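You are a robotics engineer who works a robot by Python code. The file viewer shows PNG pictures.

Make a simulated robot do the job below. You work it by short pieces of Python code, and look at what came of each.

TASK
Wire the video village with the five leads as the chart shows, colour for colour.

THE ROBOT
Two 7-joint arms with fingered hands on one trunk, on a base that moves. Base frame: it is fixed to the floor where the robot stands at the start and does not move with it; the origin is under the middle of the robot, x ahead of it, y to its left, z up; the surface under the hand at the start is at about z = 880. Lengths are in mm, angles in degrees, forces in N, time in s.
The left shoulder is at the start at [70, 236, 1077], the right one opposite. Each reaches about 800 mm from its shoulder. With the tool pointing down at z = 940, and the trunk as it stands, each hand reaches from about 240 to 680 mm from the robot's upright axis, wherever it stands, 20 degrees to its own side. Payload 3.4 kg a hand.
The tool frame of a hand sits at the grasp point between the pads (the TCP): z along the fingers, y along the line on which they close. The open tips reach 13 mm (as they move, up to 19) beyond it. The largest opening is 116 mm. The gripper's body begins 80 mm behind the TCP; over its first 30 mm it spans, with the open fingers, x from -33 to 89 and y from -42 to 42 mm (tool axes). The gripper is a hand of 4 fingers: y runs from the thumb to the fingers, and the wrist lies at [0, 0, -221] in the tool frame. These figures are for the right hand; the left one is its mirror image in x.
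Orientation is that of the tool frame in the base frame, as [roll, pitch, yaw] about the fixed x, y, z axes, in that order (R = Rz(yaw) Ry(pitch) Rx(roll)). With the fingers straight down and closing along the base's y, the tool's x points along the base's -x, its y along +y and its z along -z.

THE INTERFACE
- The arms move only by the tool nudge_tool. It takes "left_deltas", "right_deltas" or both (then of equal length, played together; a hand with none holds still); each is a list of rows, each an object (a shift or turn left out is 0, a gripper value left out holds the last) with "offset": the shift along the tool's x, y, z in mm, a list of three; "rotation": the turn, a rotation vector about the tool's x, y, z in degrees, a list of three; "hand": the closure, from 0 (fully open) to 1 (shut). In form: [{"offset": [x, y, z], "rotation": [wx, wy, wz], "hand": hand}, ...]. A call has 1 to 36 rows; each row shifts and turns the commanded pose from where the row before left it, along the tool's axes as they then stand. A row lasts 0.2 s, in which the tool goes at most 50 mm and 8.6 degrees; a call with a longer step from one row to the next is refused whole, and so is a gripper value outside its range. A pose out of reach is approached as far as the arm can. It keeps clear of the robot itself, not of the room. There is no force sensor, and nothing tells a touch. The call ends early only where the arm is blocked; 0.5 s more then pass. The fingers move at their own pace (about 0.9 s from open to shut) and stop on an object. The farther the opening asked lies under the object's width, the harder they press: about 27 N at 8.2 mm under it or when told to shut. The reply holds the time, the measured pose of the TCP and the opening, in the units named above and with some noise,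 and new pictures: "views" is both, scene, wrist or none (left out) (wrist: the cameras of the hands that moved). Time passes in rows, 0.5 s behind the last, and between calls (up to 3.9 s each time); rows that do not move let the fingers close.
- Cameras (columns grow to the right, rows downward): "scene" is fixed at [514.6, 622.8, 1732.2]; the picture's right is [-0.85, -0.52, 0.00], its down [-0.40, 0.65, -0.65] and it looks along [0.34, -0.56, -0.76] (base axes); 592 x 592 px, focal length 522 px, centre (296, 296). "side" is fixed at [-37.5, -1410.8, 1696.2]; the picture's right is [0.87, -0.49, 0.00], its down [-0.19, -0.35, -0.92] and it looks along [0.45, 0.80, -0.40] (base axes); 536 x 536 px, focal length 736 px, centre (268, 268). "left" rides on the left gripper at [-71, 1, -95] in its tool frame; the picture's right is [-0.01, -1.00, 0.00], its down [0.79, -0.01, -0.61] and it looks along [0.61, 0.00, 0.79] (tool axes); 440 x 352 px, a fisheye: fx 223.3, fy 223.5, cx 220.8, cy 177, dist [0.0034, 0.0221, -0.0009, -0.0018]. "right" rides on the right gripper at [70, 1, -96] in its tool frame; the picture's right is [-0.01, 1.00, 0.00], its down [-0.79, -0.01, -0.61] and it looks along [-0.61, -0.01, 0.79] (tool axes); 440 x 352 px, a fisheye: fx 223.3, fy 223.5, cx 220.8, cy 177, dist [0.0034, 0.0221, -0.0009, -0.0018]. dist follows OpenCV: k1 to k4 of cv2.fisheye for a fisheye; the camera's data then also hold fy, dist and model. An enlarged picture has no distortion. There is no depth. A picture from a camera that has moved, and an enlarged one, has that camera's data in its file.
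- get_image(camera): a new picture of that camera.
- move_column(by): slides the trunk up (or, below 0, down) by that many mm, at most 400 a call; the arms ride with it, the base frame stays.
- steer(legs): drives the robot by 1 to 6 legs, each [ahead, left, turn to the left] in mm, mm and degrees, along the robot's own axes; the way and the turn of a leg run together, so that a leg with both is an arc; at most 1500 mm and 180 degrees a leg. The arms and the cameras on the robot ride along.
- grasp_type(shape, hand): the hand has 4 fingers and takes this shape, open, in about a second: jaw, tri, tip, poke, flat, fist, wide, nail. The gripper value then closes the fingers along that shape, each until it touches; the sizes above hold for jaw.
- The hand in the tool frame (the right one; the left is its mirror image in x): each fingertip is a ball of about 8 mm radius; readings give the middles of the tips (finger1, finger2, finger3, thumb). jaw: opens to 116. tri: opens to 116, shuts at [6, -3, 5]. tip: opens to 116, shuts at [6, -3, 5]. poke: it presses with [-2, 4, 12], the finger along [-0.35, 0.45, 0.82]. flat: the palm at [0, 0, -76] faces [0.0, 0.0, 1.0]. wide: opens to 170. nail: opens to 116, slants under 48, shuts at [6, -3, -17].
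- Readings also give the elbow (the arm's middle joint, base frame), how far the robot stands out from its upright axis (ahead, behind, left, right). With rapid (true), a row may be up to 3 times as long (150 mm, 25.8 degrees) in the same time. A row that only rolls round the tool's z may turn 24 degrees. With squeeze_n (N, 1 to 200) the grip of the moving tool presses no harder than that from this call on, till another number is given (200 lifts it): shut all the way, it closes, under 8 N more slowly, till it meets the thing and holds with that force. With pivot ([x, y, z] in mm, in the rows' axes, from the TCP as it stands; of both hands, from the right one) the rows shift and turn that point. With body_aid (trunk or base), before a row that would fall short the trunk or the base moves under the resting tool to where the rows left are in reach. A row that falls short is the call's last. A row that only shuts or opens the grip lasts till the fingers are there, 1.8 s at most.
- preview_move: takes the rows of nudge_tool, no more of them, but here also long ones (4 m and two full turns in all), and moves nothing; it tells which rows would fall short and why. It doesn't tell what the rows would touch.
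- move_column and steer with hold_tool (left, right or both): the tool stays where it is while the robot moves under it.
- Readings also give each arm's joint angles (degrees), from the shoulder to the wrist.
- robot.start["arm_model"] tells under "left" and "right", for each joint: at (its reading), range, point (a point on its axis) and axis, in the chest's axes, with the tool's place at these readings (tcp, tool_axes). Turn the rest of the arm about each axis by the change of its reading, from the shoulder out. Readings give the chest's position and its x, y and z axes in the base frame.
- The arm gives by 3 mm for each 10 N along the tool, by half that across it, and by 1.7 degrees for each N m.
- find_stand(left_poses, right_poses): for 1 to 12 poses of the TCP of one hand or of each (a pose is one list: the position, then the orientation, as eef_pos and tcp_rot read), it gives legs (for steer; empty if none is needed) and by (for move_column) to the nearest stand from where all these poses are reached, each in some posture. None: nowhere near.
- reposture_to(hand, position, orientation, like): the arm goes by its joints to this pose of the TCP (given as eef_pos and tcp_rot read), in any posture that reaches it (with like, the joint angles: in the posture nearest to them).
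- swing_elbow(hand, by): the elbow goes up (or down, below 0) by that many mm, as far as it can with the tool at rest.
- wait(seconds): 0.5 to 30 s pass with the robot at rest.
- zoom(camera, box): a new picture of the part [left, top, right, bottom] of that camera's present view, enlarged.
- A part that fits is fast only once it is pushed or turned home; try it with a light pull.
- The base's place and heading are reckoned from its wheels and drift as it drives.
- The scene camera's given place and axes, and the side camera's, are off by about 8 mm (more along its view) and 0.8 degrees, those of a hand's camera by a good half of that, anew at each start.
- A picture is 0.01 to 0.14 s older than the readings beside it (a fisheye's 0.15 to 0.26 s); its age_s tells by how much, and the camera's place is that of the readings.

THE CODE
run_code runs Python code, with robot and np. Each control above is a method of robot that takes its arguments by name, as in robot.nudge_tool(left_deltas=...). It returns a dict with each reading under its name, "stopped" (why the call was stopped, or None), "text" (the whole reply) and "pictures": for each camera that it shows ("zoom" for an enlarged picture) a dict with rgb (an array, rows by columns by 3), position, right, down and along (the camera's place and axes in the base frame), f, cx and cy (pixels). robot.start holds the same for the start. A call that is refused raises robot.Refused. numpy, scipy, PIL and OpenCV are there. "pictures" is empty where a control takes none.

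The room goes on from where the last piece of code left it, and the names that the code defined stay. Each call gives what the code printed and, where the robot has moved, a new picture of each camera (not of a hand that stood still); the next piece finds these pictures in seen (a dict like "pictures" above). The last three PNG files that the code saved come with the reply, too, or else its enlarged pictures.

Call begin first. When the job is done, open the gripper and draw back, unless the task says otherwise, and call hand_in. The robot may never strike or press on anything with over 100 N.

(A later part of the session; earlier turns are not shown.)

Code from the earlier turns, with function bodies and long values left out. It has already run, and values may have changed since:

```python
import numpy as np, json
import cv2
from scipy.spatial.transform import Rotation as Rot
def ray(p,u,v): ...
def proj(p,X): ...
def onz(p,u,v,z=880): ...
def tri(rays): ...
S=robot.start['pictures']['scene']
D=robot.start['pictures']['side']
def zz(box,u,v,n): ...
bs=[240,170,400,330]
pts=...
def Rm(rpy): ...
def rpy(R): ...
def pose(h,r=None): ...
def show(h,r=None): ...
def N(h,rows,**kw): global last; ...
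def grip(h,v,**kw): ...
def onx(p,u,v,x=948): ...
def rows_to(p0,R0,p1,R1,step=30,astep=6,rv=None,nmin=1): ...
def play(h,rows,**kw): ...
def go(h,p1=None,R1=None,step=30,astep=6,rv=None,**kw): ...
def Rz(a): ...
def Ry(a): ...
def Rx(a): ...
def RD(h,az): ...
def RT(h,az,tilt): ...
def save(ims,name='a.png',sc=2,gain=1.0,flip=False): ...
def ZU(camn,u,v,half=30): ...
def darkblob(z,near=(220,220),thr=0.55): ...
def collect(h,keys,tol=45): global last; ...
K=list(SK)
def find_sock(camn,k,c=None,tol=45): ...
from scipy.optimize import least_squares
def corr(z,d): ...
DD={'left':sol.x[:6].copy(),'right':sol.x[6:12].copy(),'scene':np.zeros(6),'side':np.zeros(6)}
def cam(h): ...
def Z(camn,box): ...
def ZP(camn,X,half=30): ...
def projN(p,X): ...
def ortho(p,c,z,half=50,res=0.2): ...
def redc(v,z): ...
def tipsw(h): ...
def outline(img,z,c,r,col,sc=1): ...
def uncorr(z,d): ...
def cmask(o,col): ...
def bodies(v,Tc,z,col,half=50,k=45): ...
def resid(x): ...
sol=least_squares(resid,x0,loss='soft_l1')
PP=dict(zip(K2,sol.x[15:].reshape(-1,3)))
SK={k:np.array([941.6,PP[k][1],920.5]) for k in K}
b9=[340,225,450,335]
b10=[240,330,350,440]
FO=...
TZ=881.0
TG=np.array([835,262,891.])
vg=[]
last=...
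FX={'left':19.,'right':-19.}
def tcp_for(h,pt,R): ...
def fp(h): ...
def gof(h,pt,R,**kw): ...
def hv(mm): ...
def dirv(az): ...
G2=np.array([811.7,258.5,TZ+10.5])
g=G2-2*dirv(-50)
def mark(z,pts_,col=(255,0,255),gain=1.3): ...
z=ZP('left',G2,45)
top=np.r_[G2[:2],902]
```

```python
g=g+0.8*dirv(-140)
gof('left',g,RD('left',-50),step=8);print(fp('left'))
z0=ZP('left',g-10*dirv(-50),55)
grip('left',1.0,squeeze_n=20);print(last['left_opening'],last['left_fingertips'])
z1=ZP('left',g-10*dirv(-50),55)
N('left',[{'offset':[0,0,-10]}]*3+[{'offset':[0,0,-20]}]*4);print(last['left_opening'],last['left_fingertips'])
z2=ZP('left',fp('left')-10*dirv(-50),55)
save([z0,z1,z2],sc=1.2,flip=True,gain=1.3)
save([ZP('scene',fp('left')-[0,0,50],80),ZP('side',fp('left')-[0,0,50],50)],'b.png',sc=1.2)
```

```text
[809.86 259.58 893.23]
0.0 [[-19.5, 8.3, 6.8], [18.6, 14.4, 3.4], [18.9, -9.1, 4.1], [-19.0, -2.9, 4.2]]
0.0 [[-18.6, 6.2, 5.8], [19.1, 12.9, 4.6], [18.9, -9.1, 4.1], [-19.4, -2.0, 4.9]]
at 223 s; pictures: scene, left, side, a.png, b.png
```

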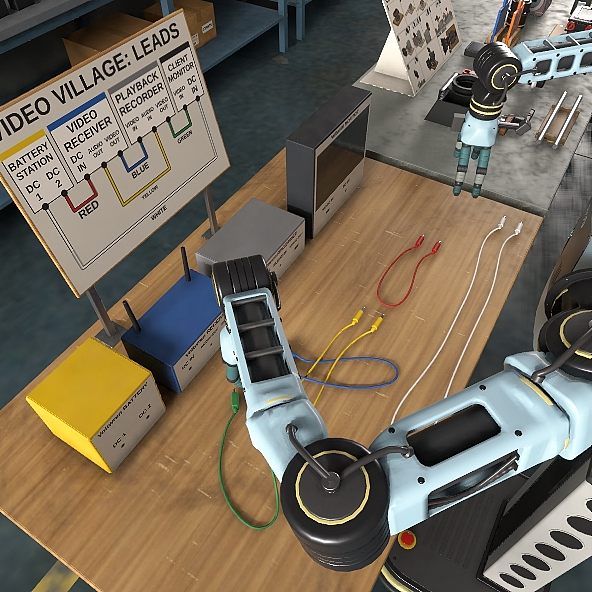

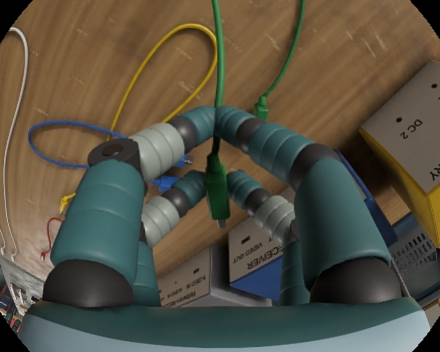

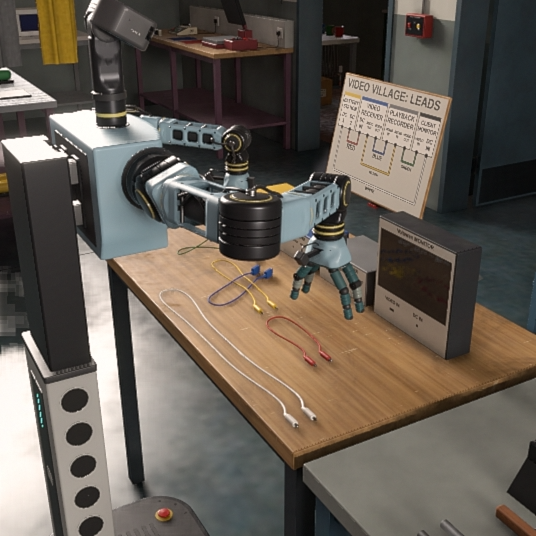

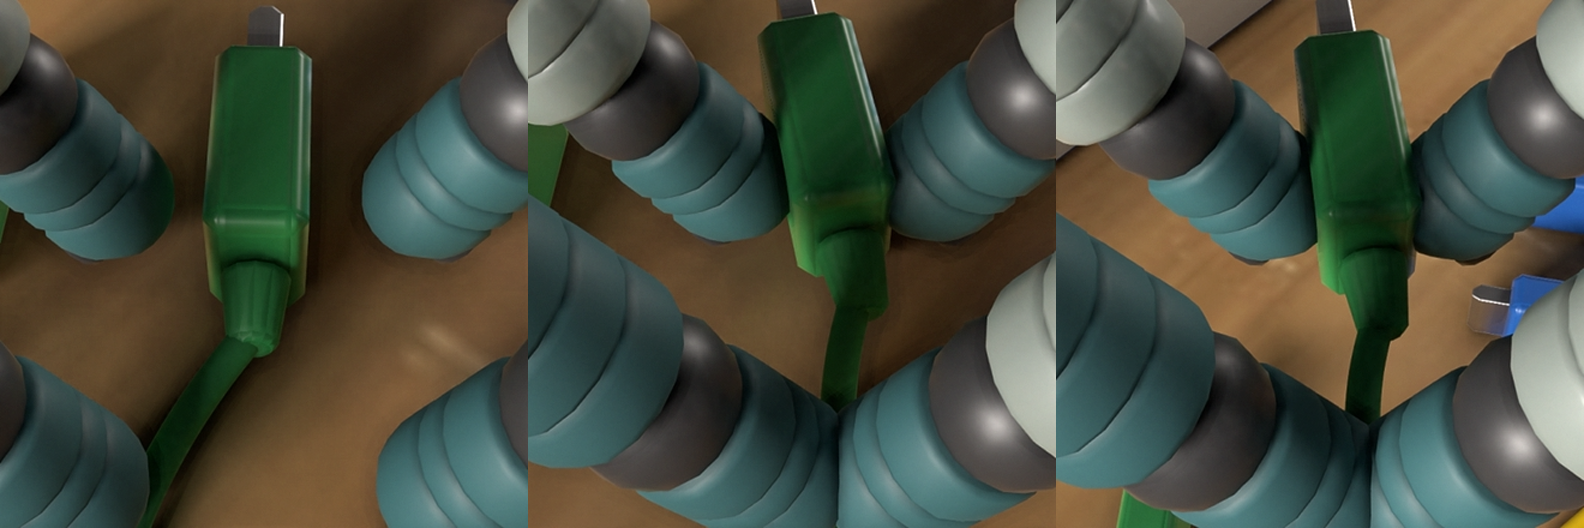

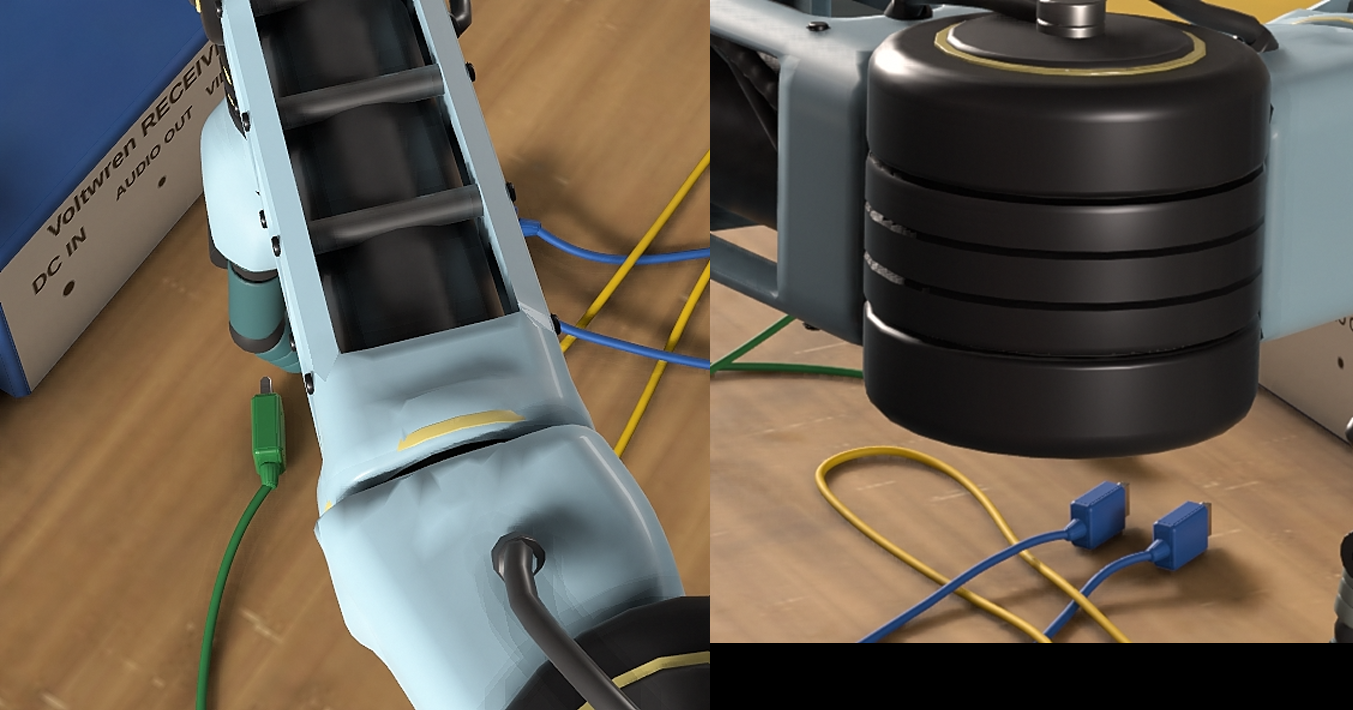

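```python
gof('left',[720,200,1030],RD('left',-90),step=20);show('left')
go('right',[700,-150,1060],RT('right',90,0));
go('right',[720,90,1030],RT('right',90,45));show('right')
q=fp('left');print(q)
z1=ZP('right',q+[0,-20,0],30)
go('left',None,RD('left',-10),step=20);q=fp('left')
z2=ZP('right',q,35);z3=ZP('right',q+[0,0,80],110)
save([z1,z2,z3],sc=1.3,flip=True,gain=1.3)
```

```text
left [718.8, 218.5, 1037.2] [179.8, -0.2, -90.0] op 0.0 J [73.9, 64.5, -80.1, 126.0, -98.0, 90.3, 60.8] elb [545.8, 471.5, 1259.2] stop None
right [722.1, 92.4, 1029.5] [179.6, 44.5, -90.2] op 115.9 J [44.7, 26.7, -63.2, 111.0, -110.8, 63.1, 67.8] elb [596.3, -336.6, 1126.9] stop None
[ 718.3   200.38 1033.07]
at 244 s; pictures: scene, right, left, side, a.png
```

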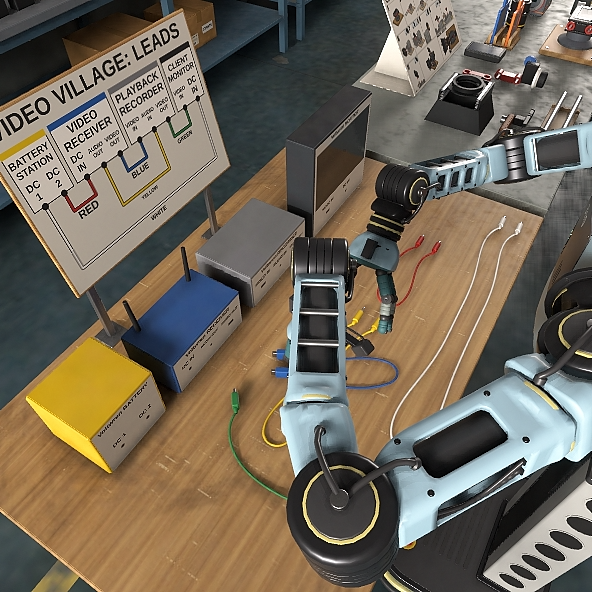

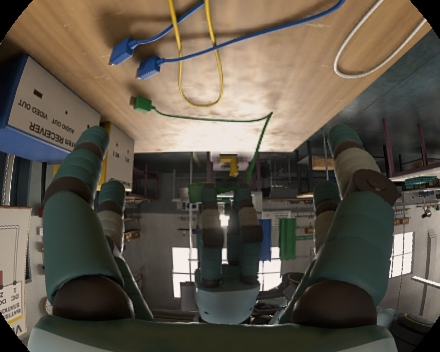

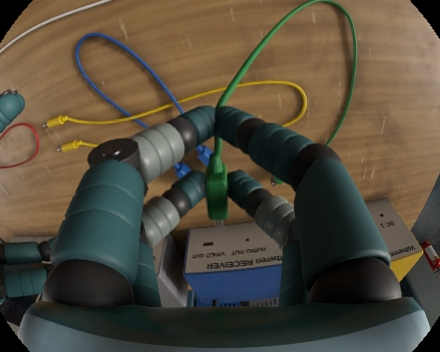

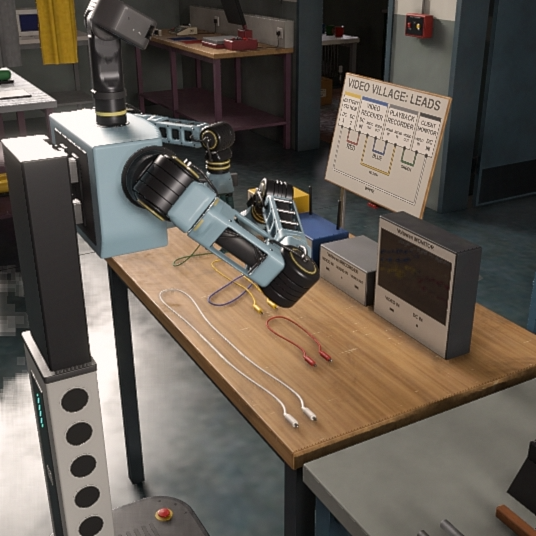

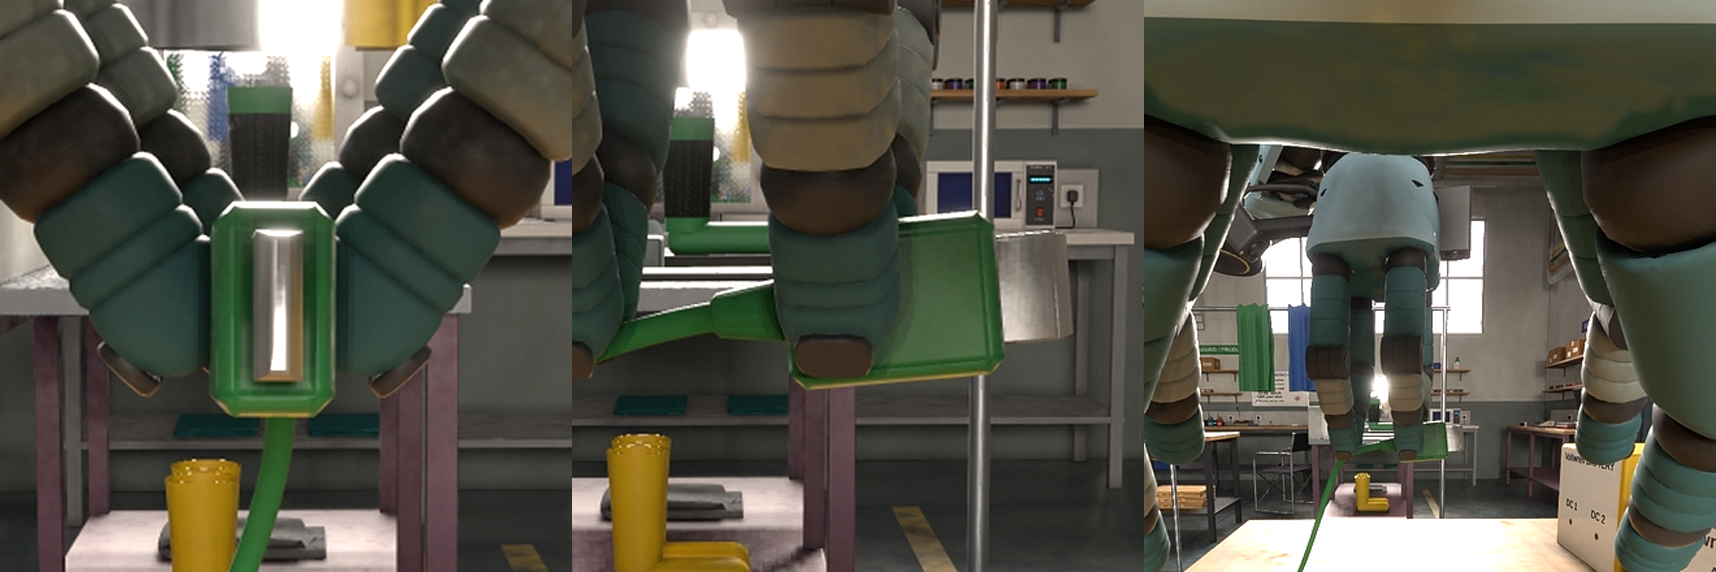

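```python
go('right',[700,-200,1060],RT('right',60,20))
gof('left',[770,270,1200],RD('left',-20),step=20)
gof('left',[770,260,1330],RD('left',-10),step=15);show('left')
save([ZP('side',[800,270,1100],150),ZP('right',[800,270,1000],100)],sc=1.3)
```

```text
left [753.2, 264.4, 1335.4] [-179.8, -0.2, -10.0] op 0.0 J [134.0, 53.7, -98.8, 95.1, -61.0, 113.7, 125.5] elb [543.2, 441.5, 1423.2] stop None
at 261 s; pictures: scene, right, left, side, a.png
```

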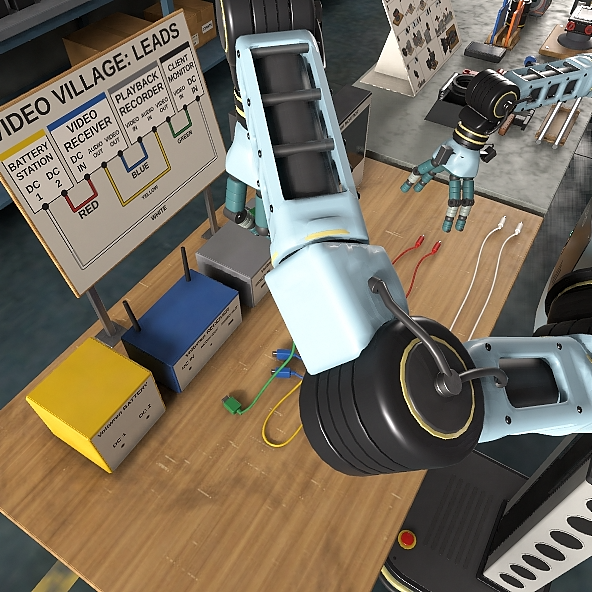

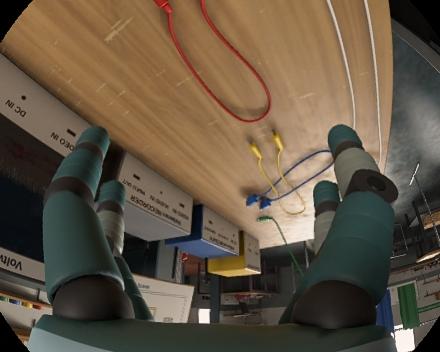

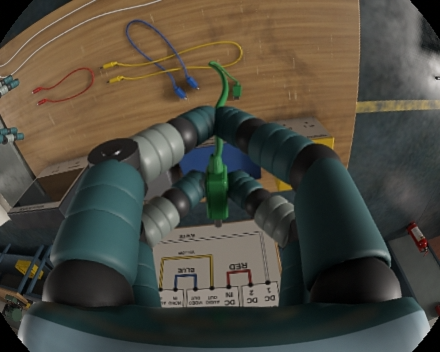

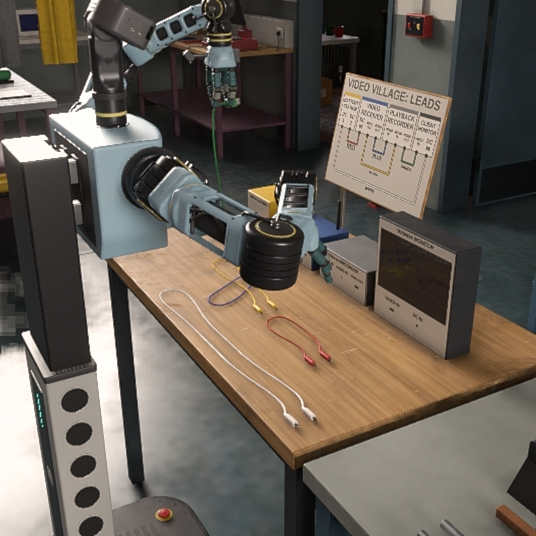

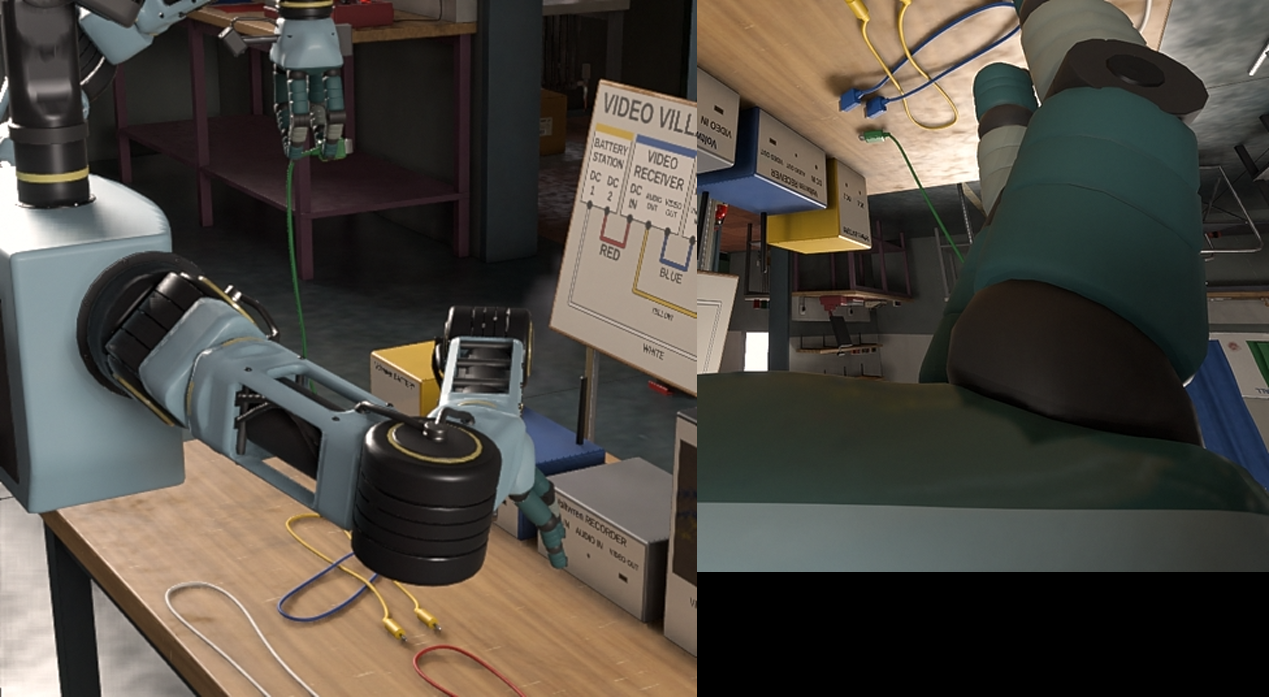

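```python
def gos(h,p1=None,R1=None,n=20,rv=None,**kw):
    # smooth start and stop
    p0,R0=pose(h); p1=p0 if p1 is None else np.array(p1,float); R1=R0 if R1 is None else R1
    if rv is None: rv=Rot.from_matrix(R0.T@R1).as_rotvec(degrees=True)
    rv=np.array(rv,float); n=int(max(n,np.ceil(1.6*np.linalg.norm(rv)/8.4),np.ceil(1.6*np.linalg.norm(p1-p0)/48)))
    s=(1-np.cos(np.pi*np.arange(n+1)/n))/2; rows=[];R=R0.copy()
    for d in np.diff(s):
        rows.append({'offset':(R.T@(p1-p0)*d).tolist(),'rotation':(rv*d).tolist()}); R=R@Rot.from_rotvec(rv*d,degrees=True).as_matrix()
    return play(h,rows,**kw)
gos('left',[820,285,1335],RT('left',-10,25),n=14);show('left')
gos('left',[830,285,1410],RT('left',-10,45),n=20);show('left')
last=robot.move_column(by=110);show('left');show('right')
last=robot.wait(seconds=4)
save([ZP('side',[800,270,1200],150),ZP('scene',[800,270,1000],100)],sc=1.3)
```

```text
left [820.5, 284.8, 1334.7] [179.8, -24.6, -10.0] op 0.0 J [135.4, 63.7, -100.5, 103.1, -75.7, 93.3, 120.2] elb [513.7, 471.3, 1398.3] stop None
left [827.1, 284.7, 1410.9] [179.9, -45.3, -10.0] op 0.0 J [141.7, 68.9, -97.2, 108.1, -82.3, 84.0, 121.6] elb [486.3, 479.6, 1394.7] stop None
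left [827.8, 285.3, 1519.6] [179.9, -45.3, -10.0] op 0.0 J [141.5, 69.0, -96.9, 108.3, -82.4, 84.1, 121.8] elb [488.8, 483.1, 1502.0] stop None
right [699.6, -199.0, 1169.9] [-179.9, 19.7, -120.2] op 115.9 J [43.4, 79.8, -48.6, 139.2, -97.4, 72.7, 86.5] elb [467.4, -501.4, 1367.7] stop None
at 282 s; pictures: scene, right, left, side, a.png
```

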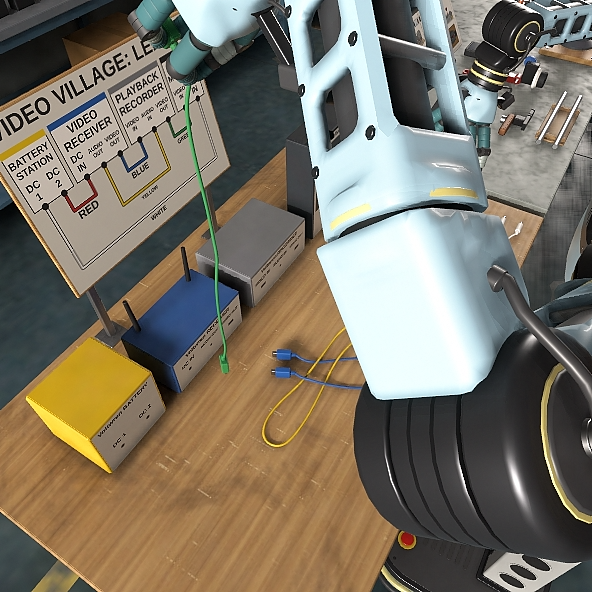

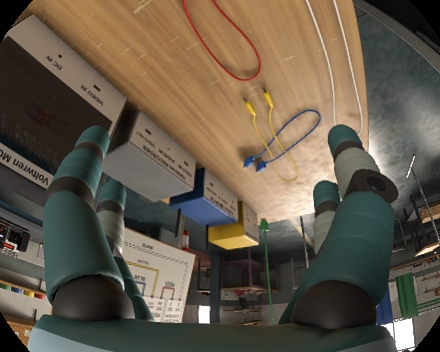

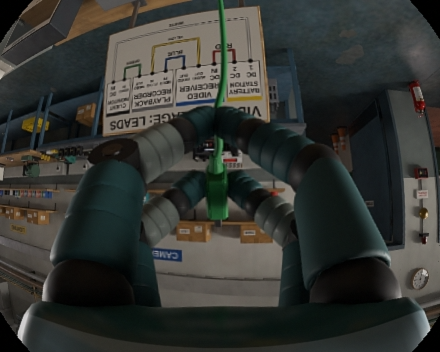

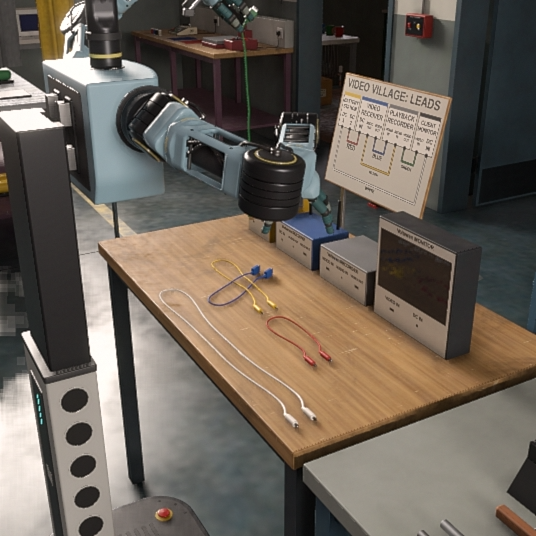

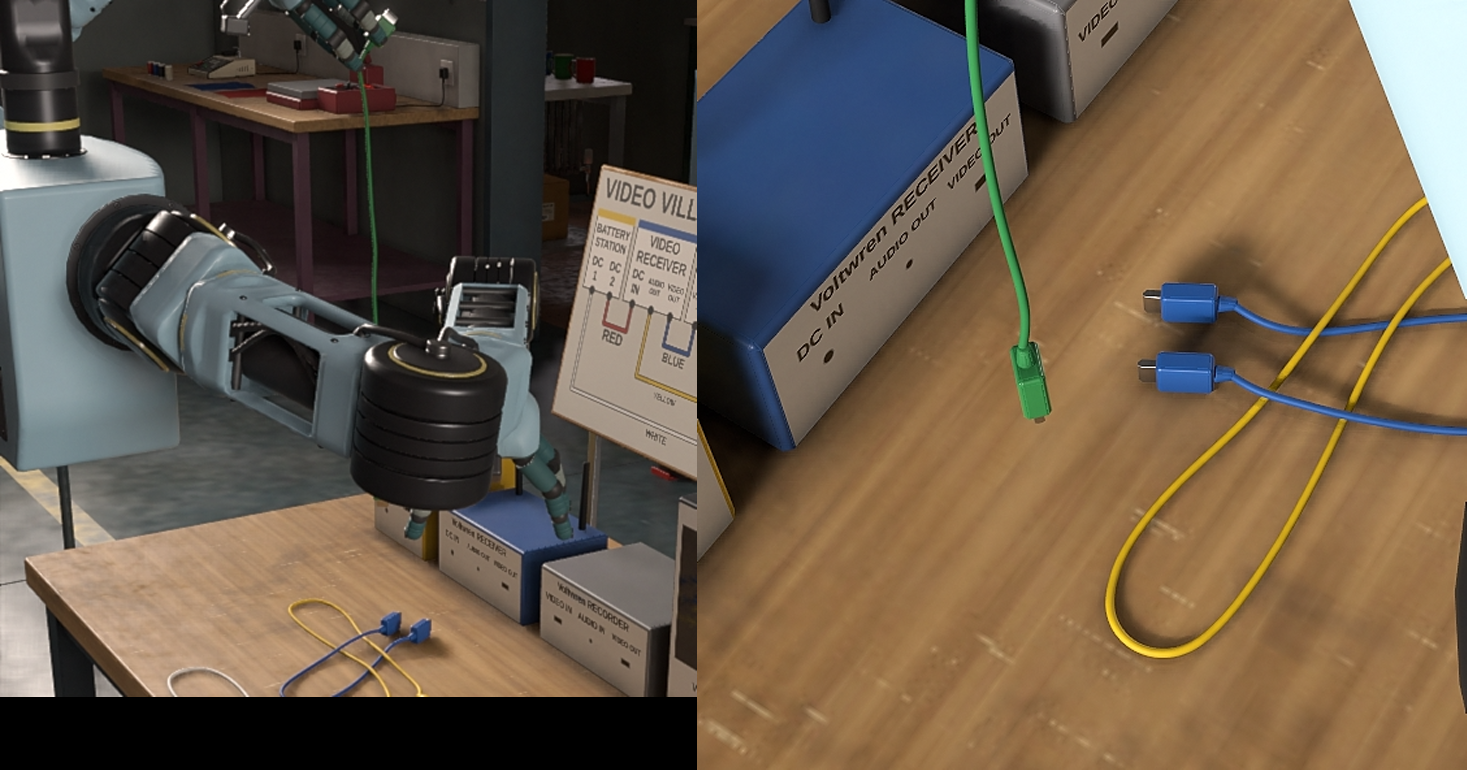

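```python
go('right',[650,-230,1150],RT('right',130,0));go('right',[650,-200,1130],RT('right',235,-20));show('right')
gos('left',[800,90,1550],RT('left',-10,45),n=36);show('left')
go('right',[690,-60,1060],RT('right',235,-70));show('right')
last=robot.wait(seconds=5)
ims=[]
for i in range(3):
    ims.append(ZP('right',[790,92,1040],40)); last=robot.wait(seconds=0.5)
save(ims,sc=1.2,gain=1.3)
```

```text
right [650.5, -225.9, 1146.5] [-177.8, -2.0, -35.2] op 115.9 J [45.3, 74.3, -54.3, 143.9, -105.3, 92.5, 10.6] elb [488.3, -492.5, 1349.7] stop None
left [800.9, 88.5, 1550.2] [-180.0, -45.3, -10.0] op 0.0 J [144.6, 38.1, -93.4, 104.2, -79.0, 84.2, 148.7] elb [542.6, 382.6, 1594.7] stop None
right [653.6, -224.7, 1143.9] [-177.4, -2.6, -34.7] op 115.9 J [45.2, 73.9, -54.6, 144.1, -106.3, 92.3, 10.5] elb [487.7, -491.2, 1349.7] stop None
at 310 s; pictures: scene, right, left, side, a.png
```

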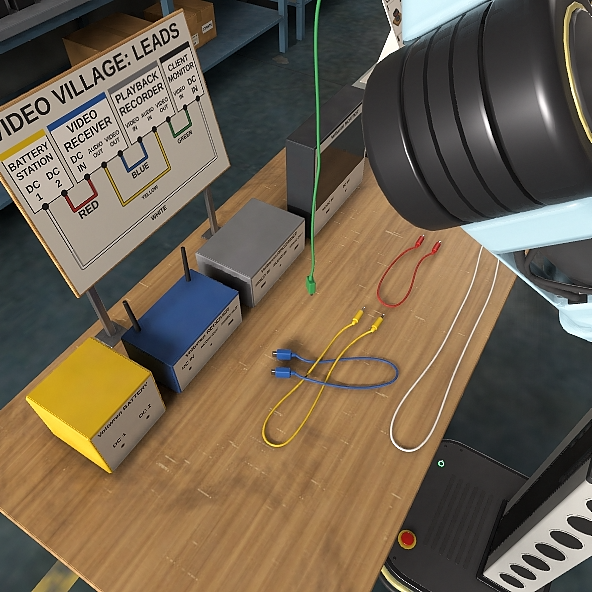

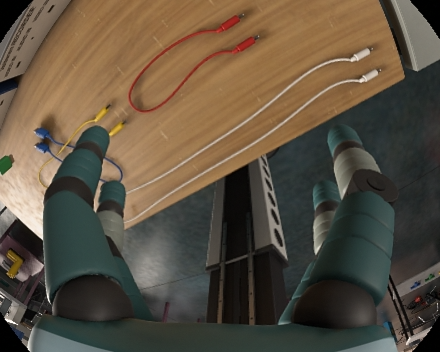

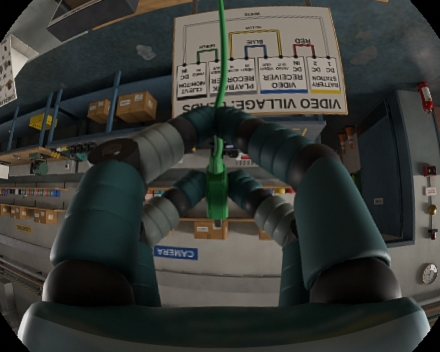

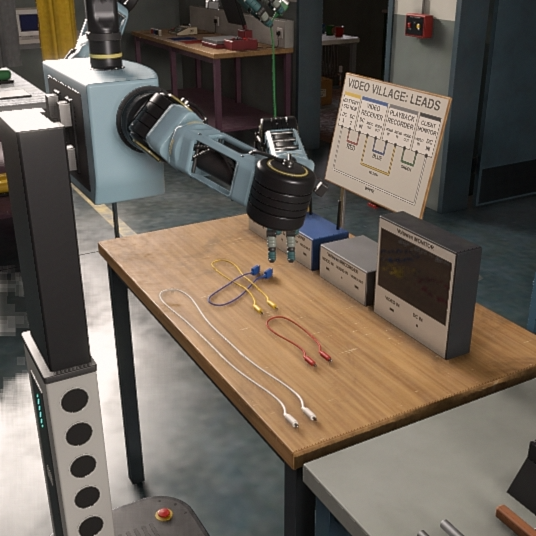

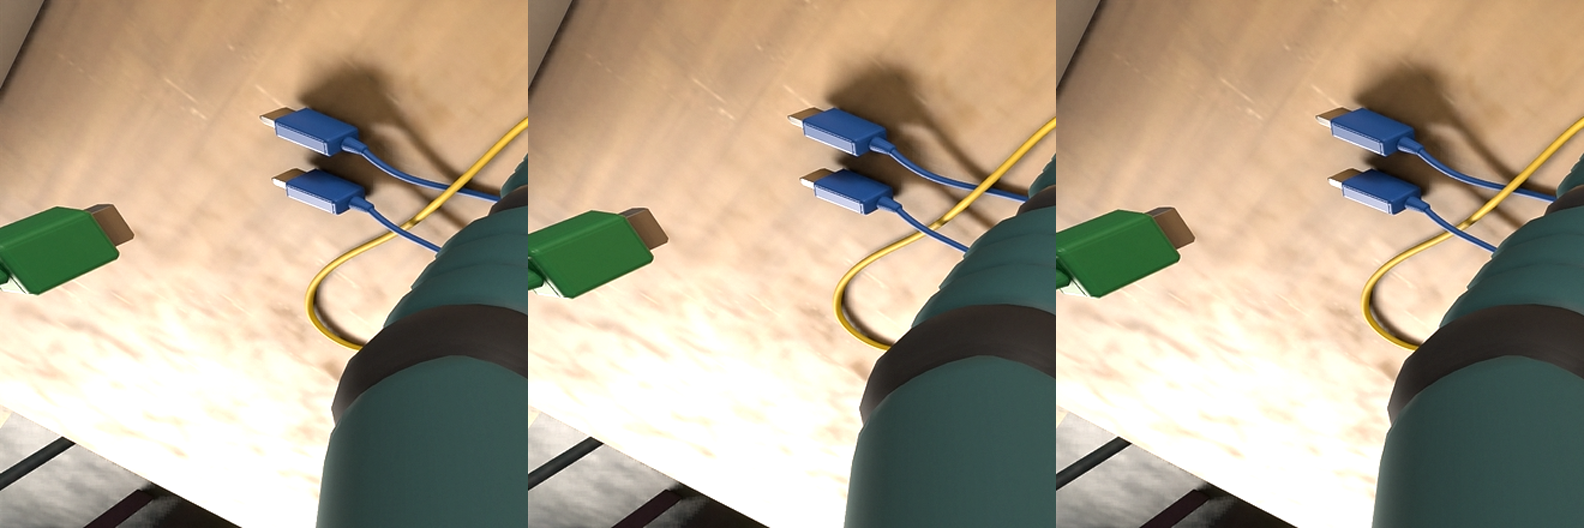

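```python
print(last['text'][-600:])
def SC(): return corr(S,DD['scene'])
def SD(): return corr(D,DD['side'])
Gp,res=tri([ray(SC(),311.5,286),ray(ims[2],(1115-1056)/1.2,252/1.2)]);print(Gp,res)
class Short(Exception): pass
def chk(h,p1,R1,tol=6):
    p,R=pose(h); e=np.linalg.norm(p-p1); a=np.degrees(Rot.from_matrix(R.T@R1).magnitude())
    if e>tol or a>2.5:
        show(h); print(last['text'][:500]); raise Short(f'{h} short by {e:.1f} mm {a:.1f} deg')
_go=go;_gos=gos
def go(h,p1=None,R1=None,**kw):
    p0,R0=pose(h); r=_go(h,p1,R1,**kw)
    if kw.get('rv') is None: chk(h,p0 if p1 is None else np.array(p1,float),R0 if R1 is None else R1)
    return r
def gos(h,p1=None,R1=None,**kw):
    p0,R0=pose(h); r=_gos(h,p1,R1,**kw)
    if kw.get('rv') is None: chk(h,p0 if p1 is None else np.array(p1,float),R0 if R1 is None else R1)
    return r
go('right',[700,-170,1030],RT('right',160,0));go('right',[720,-110,1030],RT('right',235,-25));show('right')
go('right',[735,-10,1040],RT('right',235,-70));show('right')
z=ZP('right',Gp,40);zs=ZP('scene',Gp,25)
save([z,zs],sc=1.5,gain=1.3)
```

```text
eft_elbow: [542.6, 382.6, 1594.7]
right_eef_pos: [654.0, -224.3, 1144.4]
right_tcp_rot: [-177.4, -2.6, -34.7]
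right_opening: 115.9
right_shape: jaw
right_fingertips: [[18.9, 64.8, 5.4], [-19.3, 66.1, 4.5], [-18.9, -65.9, 5.2], [19.9, -66.2, 4.9]]
right_joint angles: [45.3, 73.7, -54.6, 144.0, -106.3, 92.4, 10.5]
right_elbow: [488.5, -490.2, 1348.9]
trunk travel left (down, up): [-914.0, 26.0]
robot x, y, heading: [335.0, -2.1, -0.1]
stands out: [496.0, 263.0, 444.0, 559.0]
chest position: [338.2, -0.4, 1406.5]
chest axes: [[1.0, 0.0002, -0.0019], [-0.0002, 1.0, 0.0005], [0.0019, -0.0005, 1.0]]
[ 801.9    91.7  1045.57] [0.55, 0.55]
right [720.8, -106.4, 1030.4] [179.6, -25.0, 55.3] op 115.9 J [44.8, 57.2, -78.3, 125.5, -131.9, 57.8, -74.7] elb [529.2, -449.0, 1289.1] stop None
right [734.2, -10.8, 1040.2] [-179.8, -69.9, 54.9] op 115.9 J [6.3, 46.5, -56.7, 113.9, -165.1, 7.7, -74.4] elb [443.2, -416.0, 1205.4] stop None
at 317 s; pictures: scene, right, side, a.png
```

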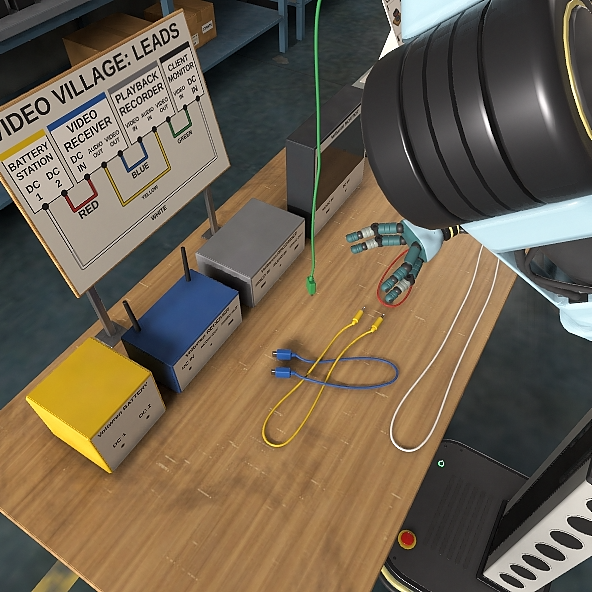

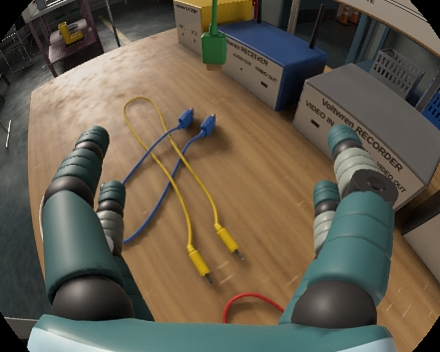

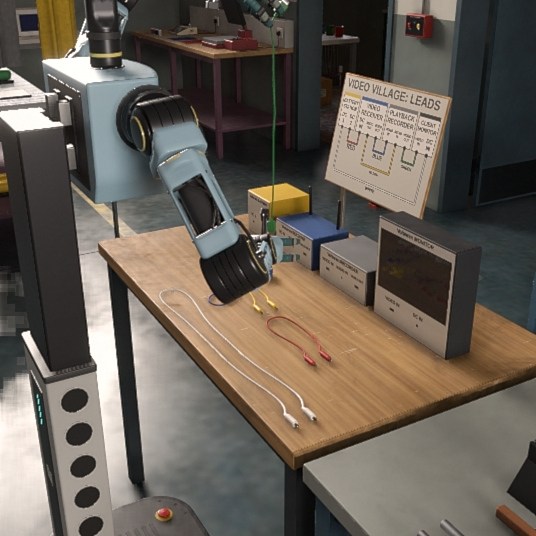

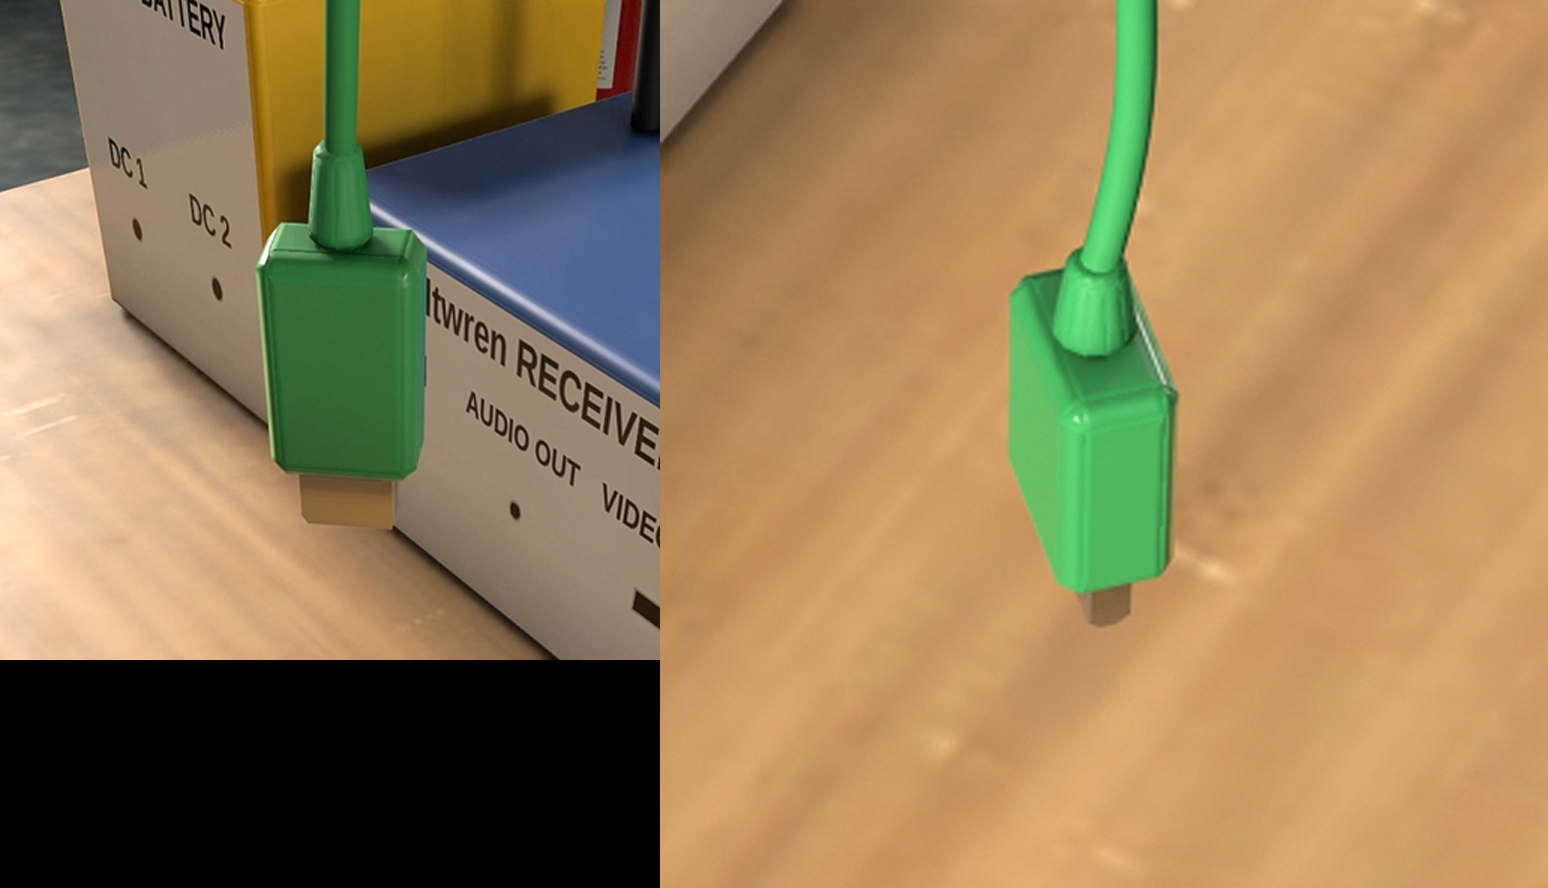

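```python
from scipy.ndimage import map_coordinates
DIM={'video':dict(L=28,W=21,H=11,tl=9,tw=14,th=4.5),'dc':dict(L=28,W=12,H=12,tl=9,tw=5.5,th=5.5),'audio':dict(L=28,W=12,H=12,tl=13,tw=3.5,th=3.5)}
KIND={'green':'video','blue':'video','red':'dc','white':'dc','yellow':'audio'}
def cbox(x0,x1,w,h,c):
    P=[]
    for x,sx in((x0,1),(x1,-1)):
        for sy in(1,-1):
            for sz in(1,-1):
                P+=[[x,sy*(w/2-c),sz*(h/2-c)],[x+sx*c,sy*w/2,sz*(h/2-c)],[x+sx*c,sy*(w/2-c),sz*h/2]]
    return np.array(P)
def ccyl(x0,x1,r0,r1,c0,c1):
    a=np.linspace(0,2*np.pi,32,endpoint=False);P=[]
    for x,r in((x0,r0-c0),(x0+c0,r0),(x1-c1,r1),(x1,r1-c1)): P+=list(np.stack([0*a+x,r*np.cos(a),r*np.sin(a)],1))
    return np.array(P)
def parts(kind,d=None):
    d=d or DIM[kind]
    rel=ccyl(-d['L']-10,-d['L'],3,4,0.3,0.1)
    if kind=='video': return cbox(-d['L'],0,d['W'],d['H'],1.3),cbox(0,d['tl'],d['tw'],d['th'],0.05),rel
    return ccyl(-d['L'],0,d['W']/2,d['W']/2,1,1),ccyl(0,d['tl'],d['tw']/2,d['tw']/2,0.01,1.0),rel
def hull(z,P):
    u,v=projN(z,P); q=np.stack([u,v],1); i=cv2.convexHull(q.astype(np.float32),returnPoints=False)[:,0]; return q[i],i
def fingermask(rgb):
    hsv=cv2.cvtColor(rgb,cv2.COLOR_RGB2HSV).astype(int)
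    return ((hsv[...,0]>80)&(hsv[...,0]<101)&(hsv[...,1]>45))|(hsv[...,2]<22)
def fit(views,col,p,R,iters=(25,14,8,5,4),free=(0,1,2,3,4,5),dims=False,prior=0.02,verbose=True):
    kind=KIND[col]; d=dict(DIM[kind]); p=np.array(p,float); R=R.copy()
    if kind!='video': free=[f for f in free if f!=3]
    free=list(free)
    M=[(cv2.GaussianBlur(cmask(z['rgb'],col).astype(np.float32),(0,0),1.0),cv2.dilate(fingermask(z['rgb']).astype(np.uint8),np.ones((3,3),np.uint8)).astype(np.float32)) for z in views]
    for srch in iters:
        B,Tp,Rl=parts(kind,d); ob=[]
        for vi,(z,(m,fm)) in enumerate(zip(views,M)):
            q,idx=hull(z,p+B@R.T); qr,_=hull(z,p+Rl@R.T); qt,_=hull(z,p+Tp@R.T); cen=q.mean(0); mmpx=np.linalg.norm(p-z['position'])/z['f']
            tipfront=(z['position']-p)@R[:,0]>0
            for j in range(len(q)):
                a,b=q[j],q[(j+1)%len(q)]; L=np.linalg.norm(b-a)
                if L<0.5: continue
                n=np.array([b[1]-a[1],a[0]-b[0]])/L
                if n@((a+b)/2-cen)<0:n=-n
                ns=max(1,int(L/3))
                for t in (np.arange(ns)+0.5)/ns:
                    s=a+(b-a)*t
                    if cv2.pointPolygonTest(qr.astype(np.float32),tuple(map(float,s)),True)>-4: continue
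                    if tipfront and cv2.pointPolygonTest(qt.astype(np.float32),tuple(map(float,s)),True)>-4: continue
                    k=np.arange(-srch,srch+0.1,0.5); pp=s+k[:,None]*n
                    if pp.min()<3 or pp.max()>m.shape[0]-3: continue
                    val=map_coordinates(m,[pp[:,1]-.5,pp[:,0]-.5],order=1); cr=np.nonzero((val[:-1]>=.5)&(val[1:]<.5))[0]
                    if not len(cr): continue
                    c=cr[np.argmin(abs(k[cr]))]; e=s+n*(k[c]+0.5*(val[c]-.5)/(val[c]-val[c+1]))
                    if max(map_coordinates(fm,[[e[1]+n[1]*w-.5 for w in(2,4)],[e[0]+n[0]*w-.5 for w in(2,4)]],order=1))>0.3: continue
                    ob.append((vi,idx[j],idx[(j+1)%len(q)],t,*n,*e,mmpx))
        if len(ob)<10: print('few edges');break
        ob=np.array(ob)
        def unpack(x):
            y=np.zeros(6);y[free]=x[:len(free)];dd=dict(d)
            if dims: dd['L']+=x[-3];dd['W']+=x[-2];dd['H']+=x[-1]
            return p+R@y[:3],R@Rot.from_rotvec(y[3:],degrees=True).as_matrix(),dd
        def f(x):
            p2,R2,dd=unpack(x);B=parts(kind,dd)[0];X=p2+(B[ob[:,1].astype(int)]*(1-ob[:,3:4])+B[ob[:,2].astype(int)]*ob[:,3:4])@R2.T;r=np.zeros(len(ob))
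            for vi,z in enumerate(views):
                s=ob[:,0]==vi;u,v=projN(z,X[s]);r[s]=((u-ob[s,6])*ob[s,4]+(v-ob[s,7])*ob[s,5])*ob[s,8]
            return np.r_[r,x*prior]
        so=least_squares(f,np.zeros(len(free)+3*dims),loss='soft_l1',f_scale=0.2);p,R,d=unpack(so.x)
    if verbose and len(ob)>=10: print(col,'front',p,'az %.1f pitch(up) %.1f roll %.1f'%ang(R),'n',np.bincount(ob[:,0].astype(int)),'rms %.2f'%np.std(f(so.x)[:len(ob)]),d if dims else '')
    return p,R
def ang(R):
    a=R[:,0];return np.degrees(np.arctan2(a[1],a[0])),np.degrees(np.arcsin(a[2])),np.degrees(np.arctan2(R[2,1],R[2,2]))
def over(z,col,p,R,gain=1.3,pts_=()):
    im=mark(z,pts_,gain=gain)
    for P in parts(KIND[col]):
        q,_=hull(z,p+P@R.T); cv2.polylines(im,[np.round((q-.5)*16).astype(np.int32)],True,(255,0,255),1,cv2.LINE_AA,4)
    return im
Rg=Rz(45)@Ry(90)
pg,Rg=fit([z,zs],'green',Gp-[0,0,14],Rg,iters=(40,25,14,8,5,4),dims=True);print(Rg,np.degrees(np.arctan2(Rg[1,2],Rg[0,2])))
save([over(z,'green',pg,Rg),over(zs,'green',pg,Rg)],sc=1.5)
```

```text
green front [ 803.42   91.7  1033.5 ] az 173.0 pitch(up) -89.5 roll 125.5 n [125 144] rms 0.17 {'L': np.float64(25.95653519729717), 'W': np.float64(20.367445917411338), 'H': np.float64(10.909157074893223), 'tl': 9, 'tw': 14, 'th': 4.5}
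[[-0.01 -0.74  0.68]
 [ 0.    0.68  0.74]
 [-1.    0.01 -0.01]] 47.450049512837325
at 317 s; pictures: a.png
```

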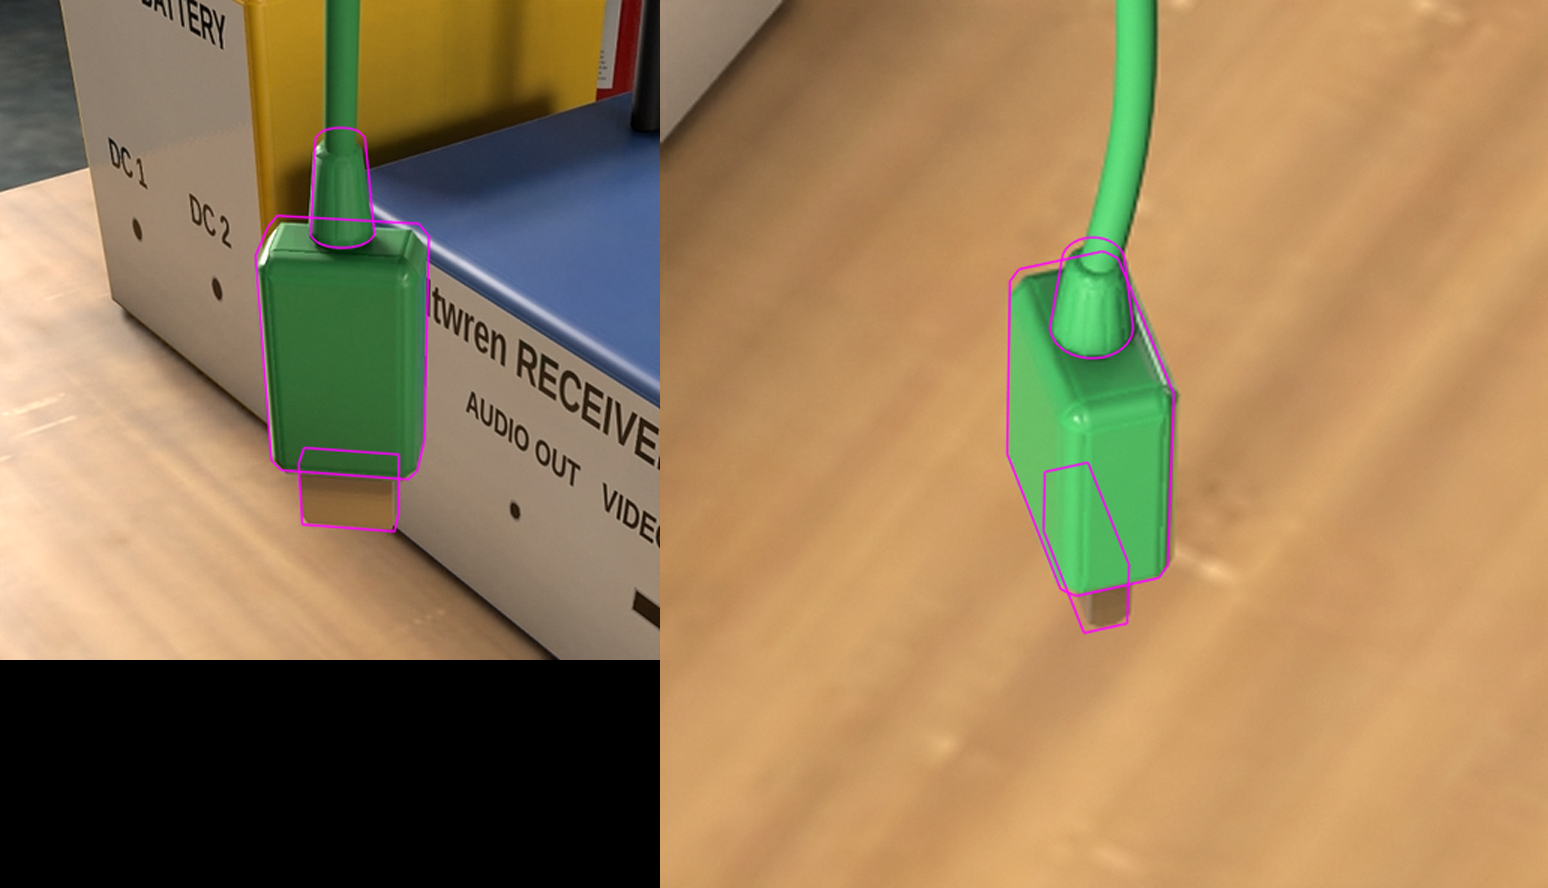

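```python
DIM['video'].update(L=26,W=20.5,H=11,tw=14,tl=8.5)
Rr=RT('right',227.5,-70); g=pg+[0,0,16.5]
grip('right',hv(40),squeeze_n=200)
gof('right',g-45*dirv(47.5),Rr,step=15);show('right')
z=ZP('right',g,40);zs=ZP('scene',g,25)
pg,Rg=fit([z,zs],'green',pg,Rg);print(np.degrees(np.arctan2(Rg[1,2],Rg[0,2])))
g=pg+[0,0,16.5]
gof('right',g+1*dirv(47.5),Rr,step=8);print(fp('right'))
z=ZP('right',g,45);zs=ZP('scene',g,25);zd=ZP('side',g,22)
save([over(z,'green',pg,Rg,pts_=[fp('right')]),over(zs,'green',pg,Rg),zd],sc=1)
```

```text
right [774.8, 59.5, 1069.9] [179.7, -70.0, 47.8] op 38.9 J [-4.8, 16.9, -39.7, 111.4, -160.6, 26.8, -100.3] elb [406.7, -298.3, 1140.9] stop None
green front [ 803.9    92.06 1032.95] az -66.7 pitch(up) -85.0 roll -113.7 n [132 132] rms 0.26 
46.965527901205526
[ 804.1    92.39 1049.51]
at 324 s; pictures: scene, right, side, a.png
```

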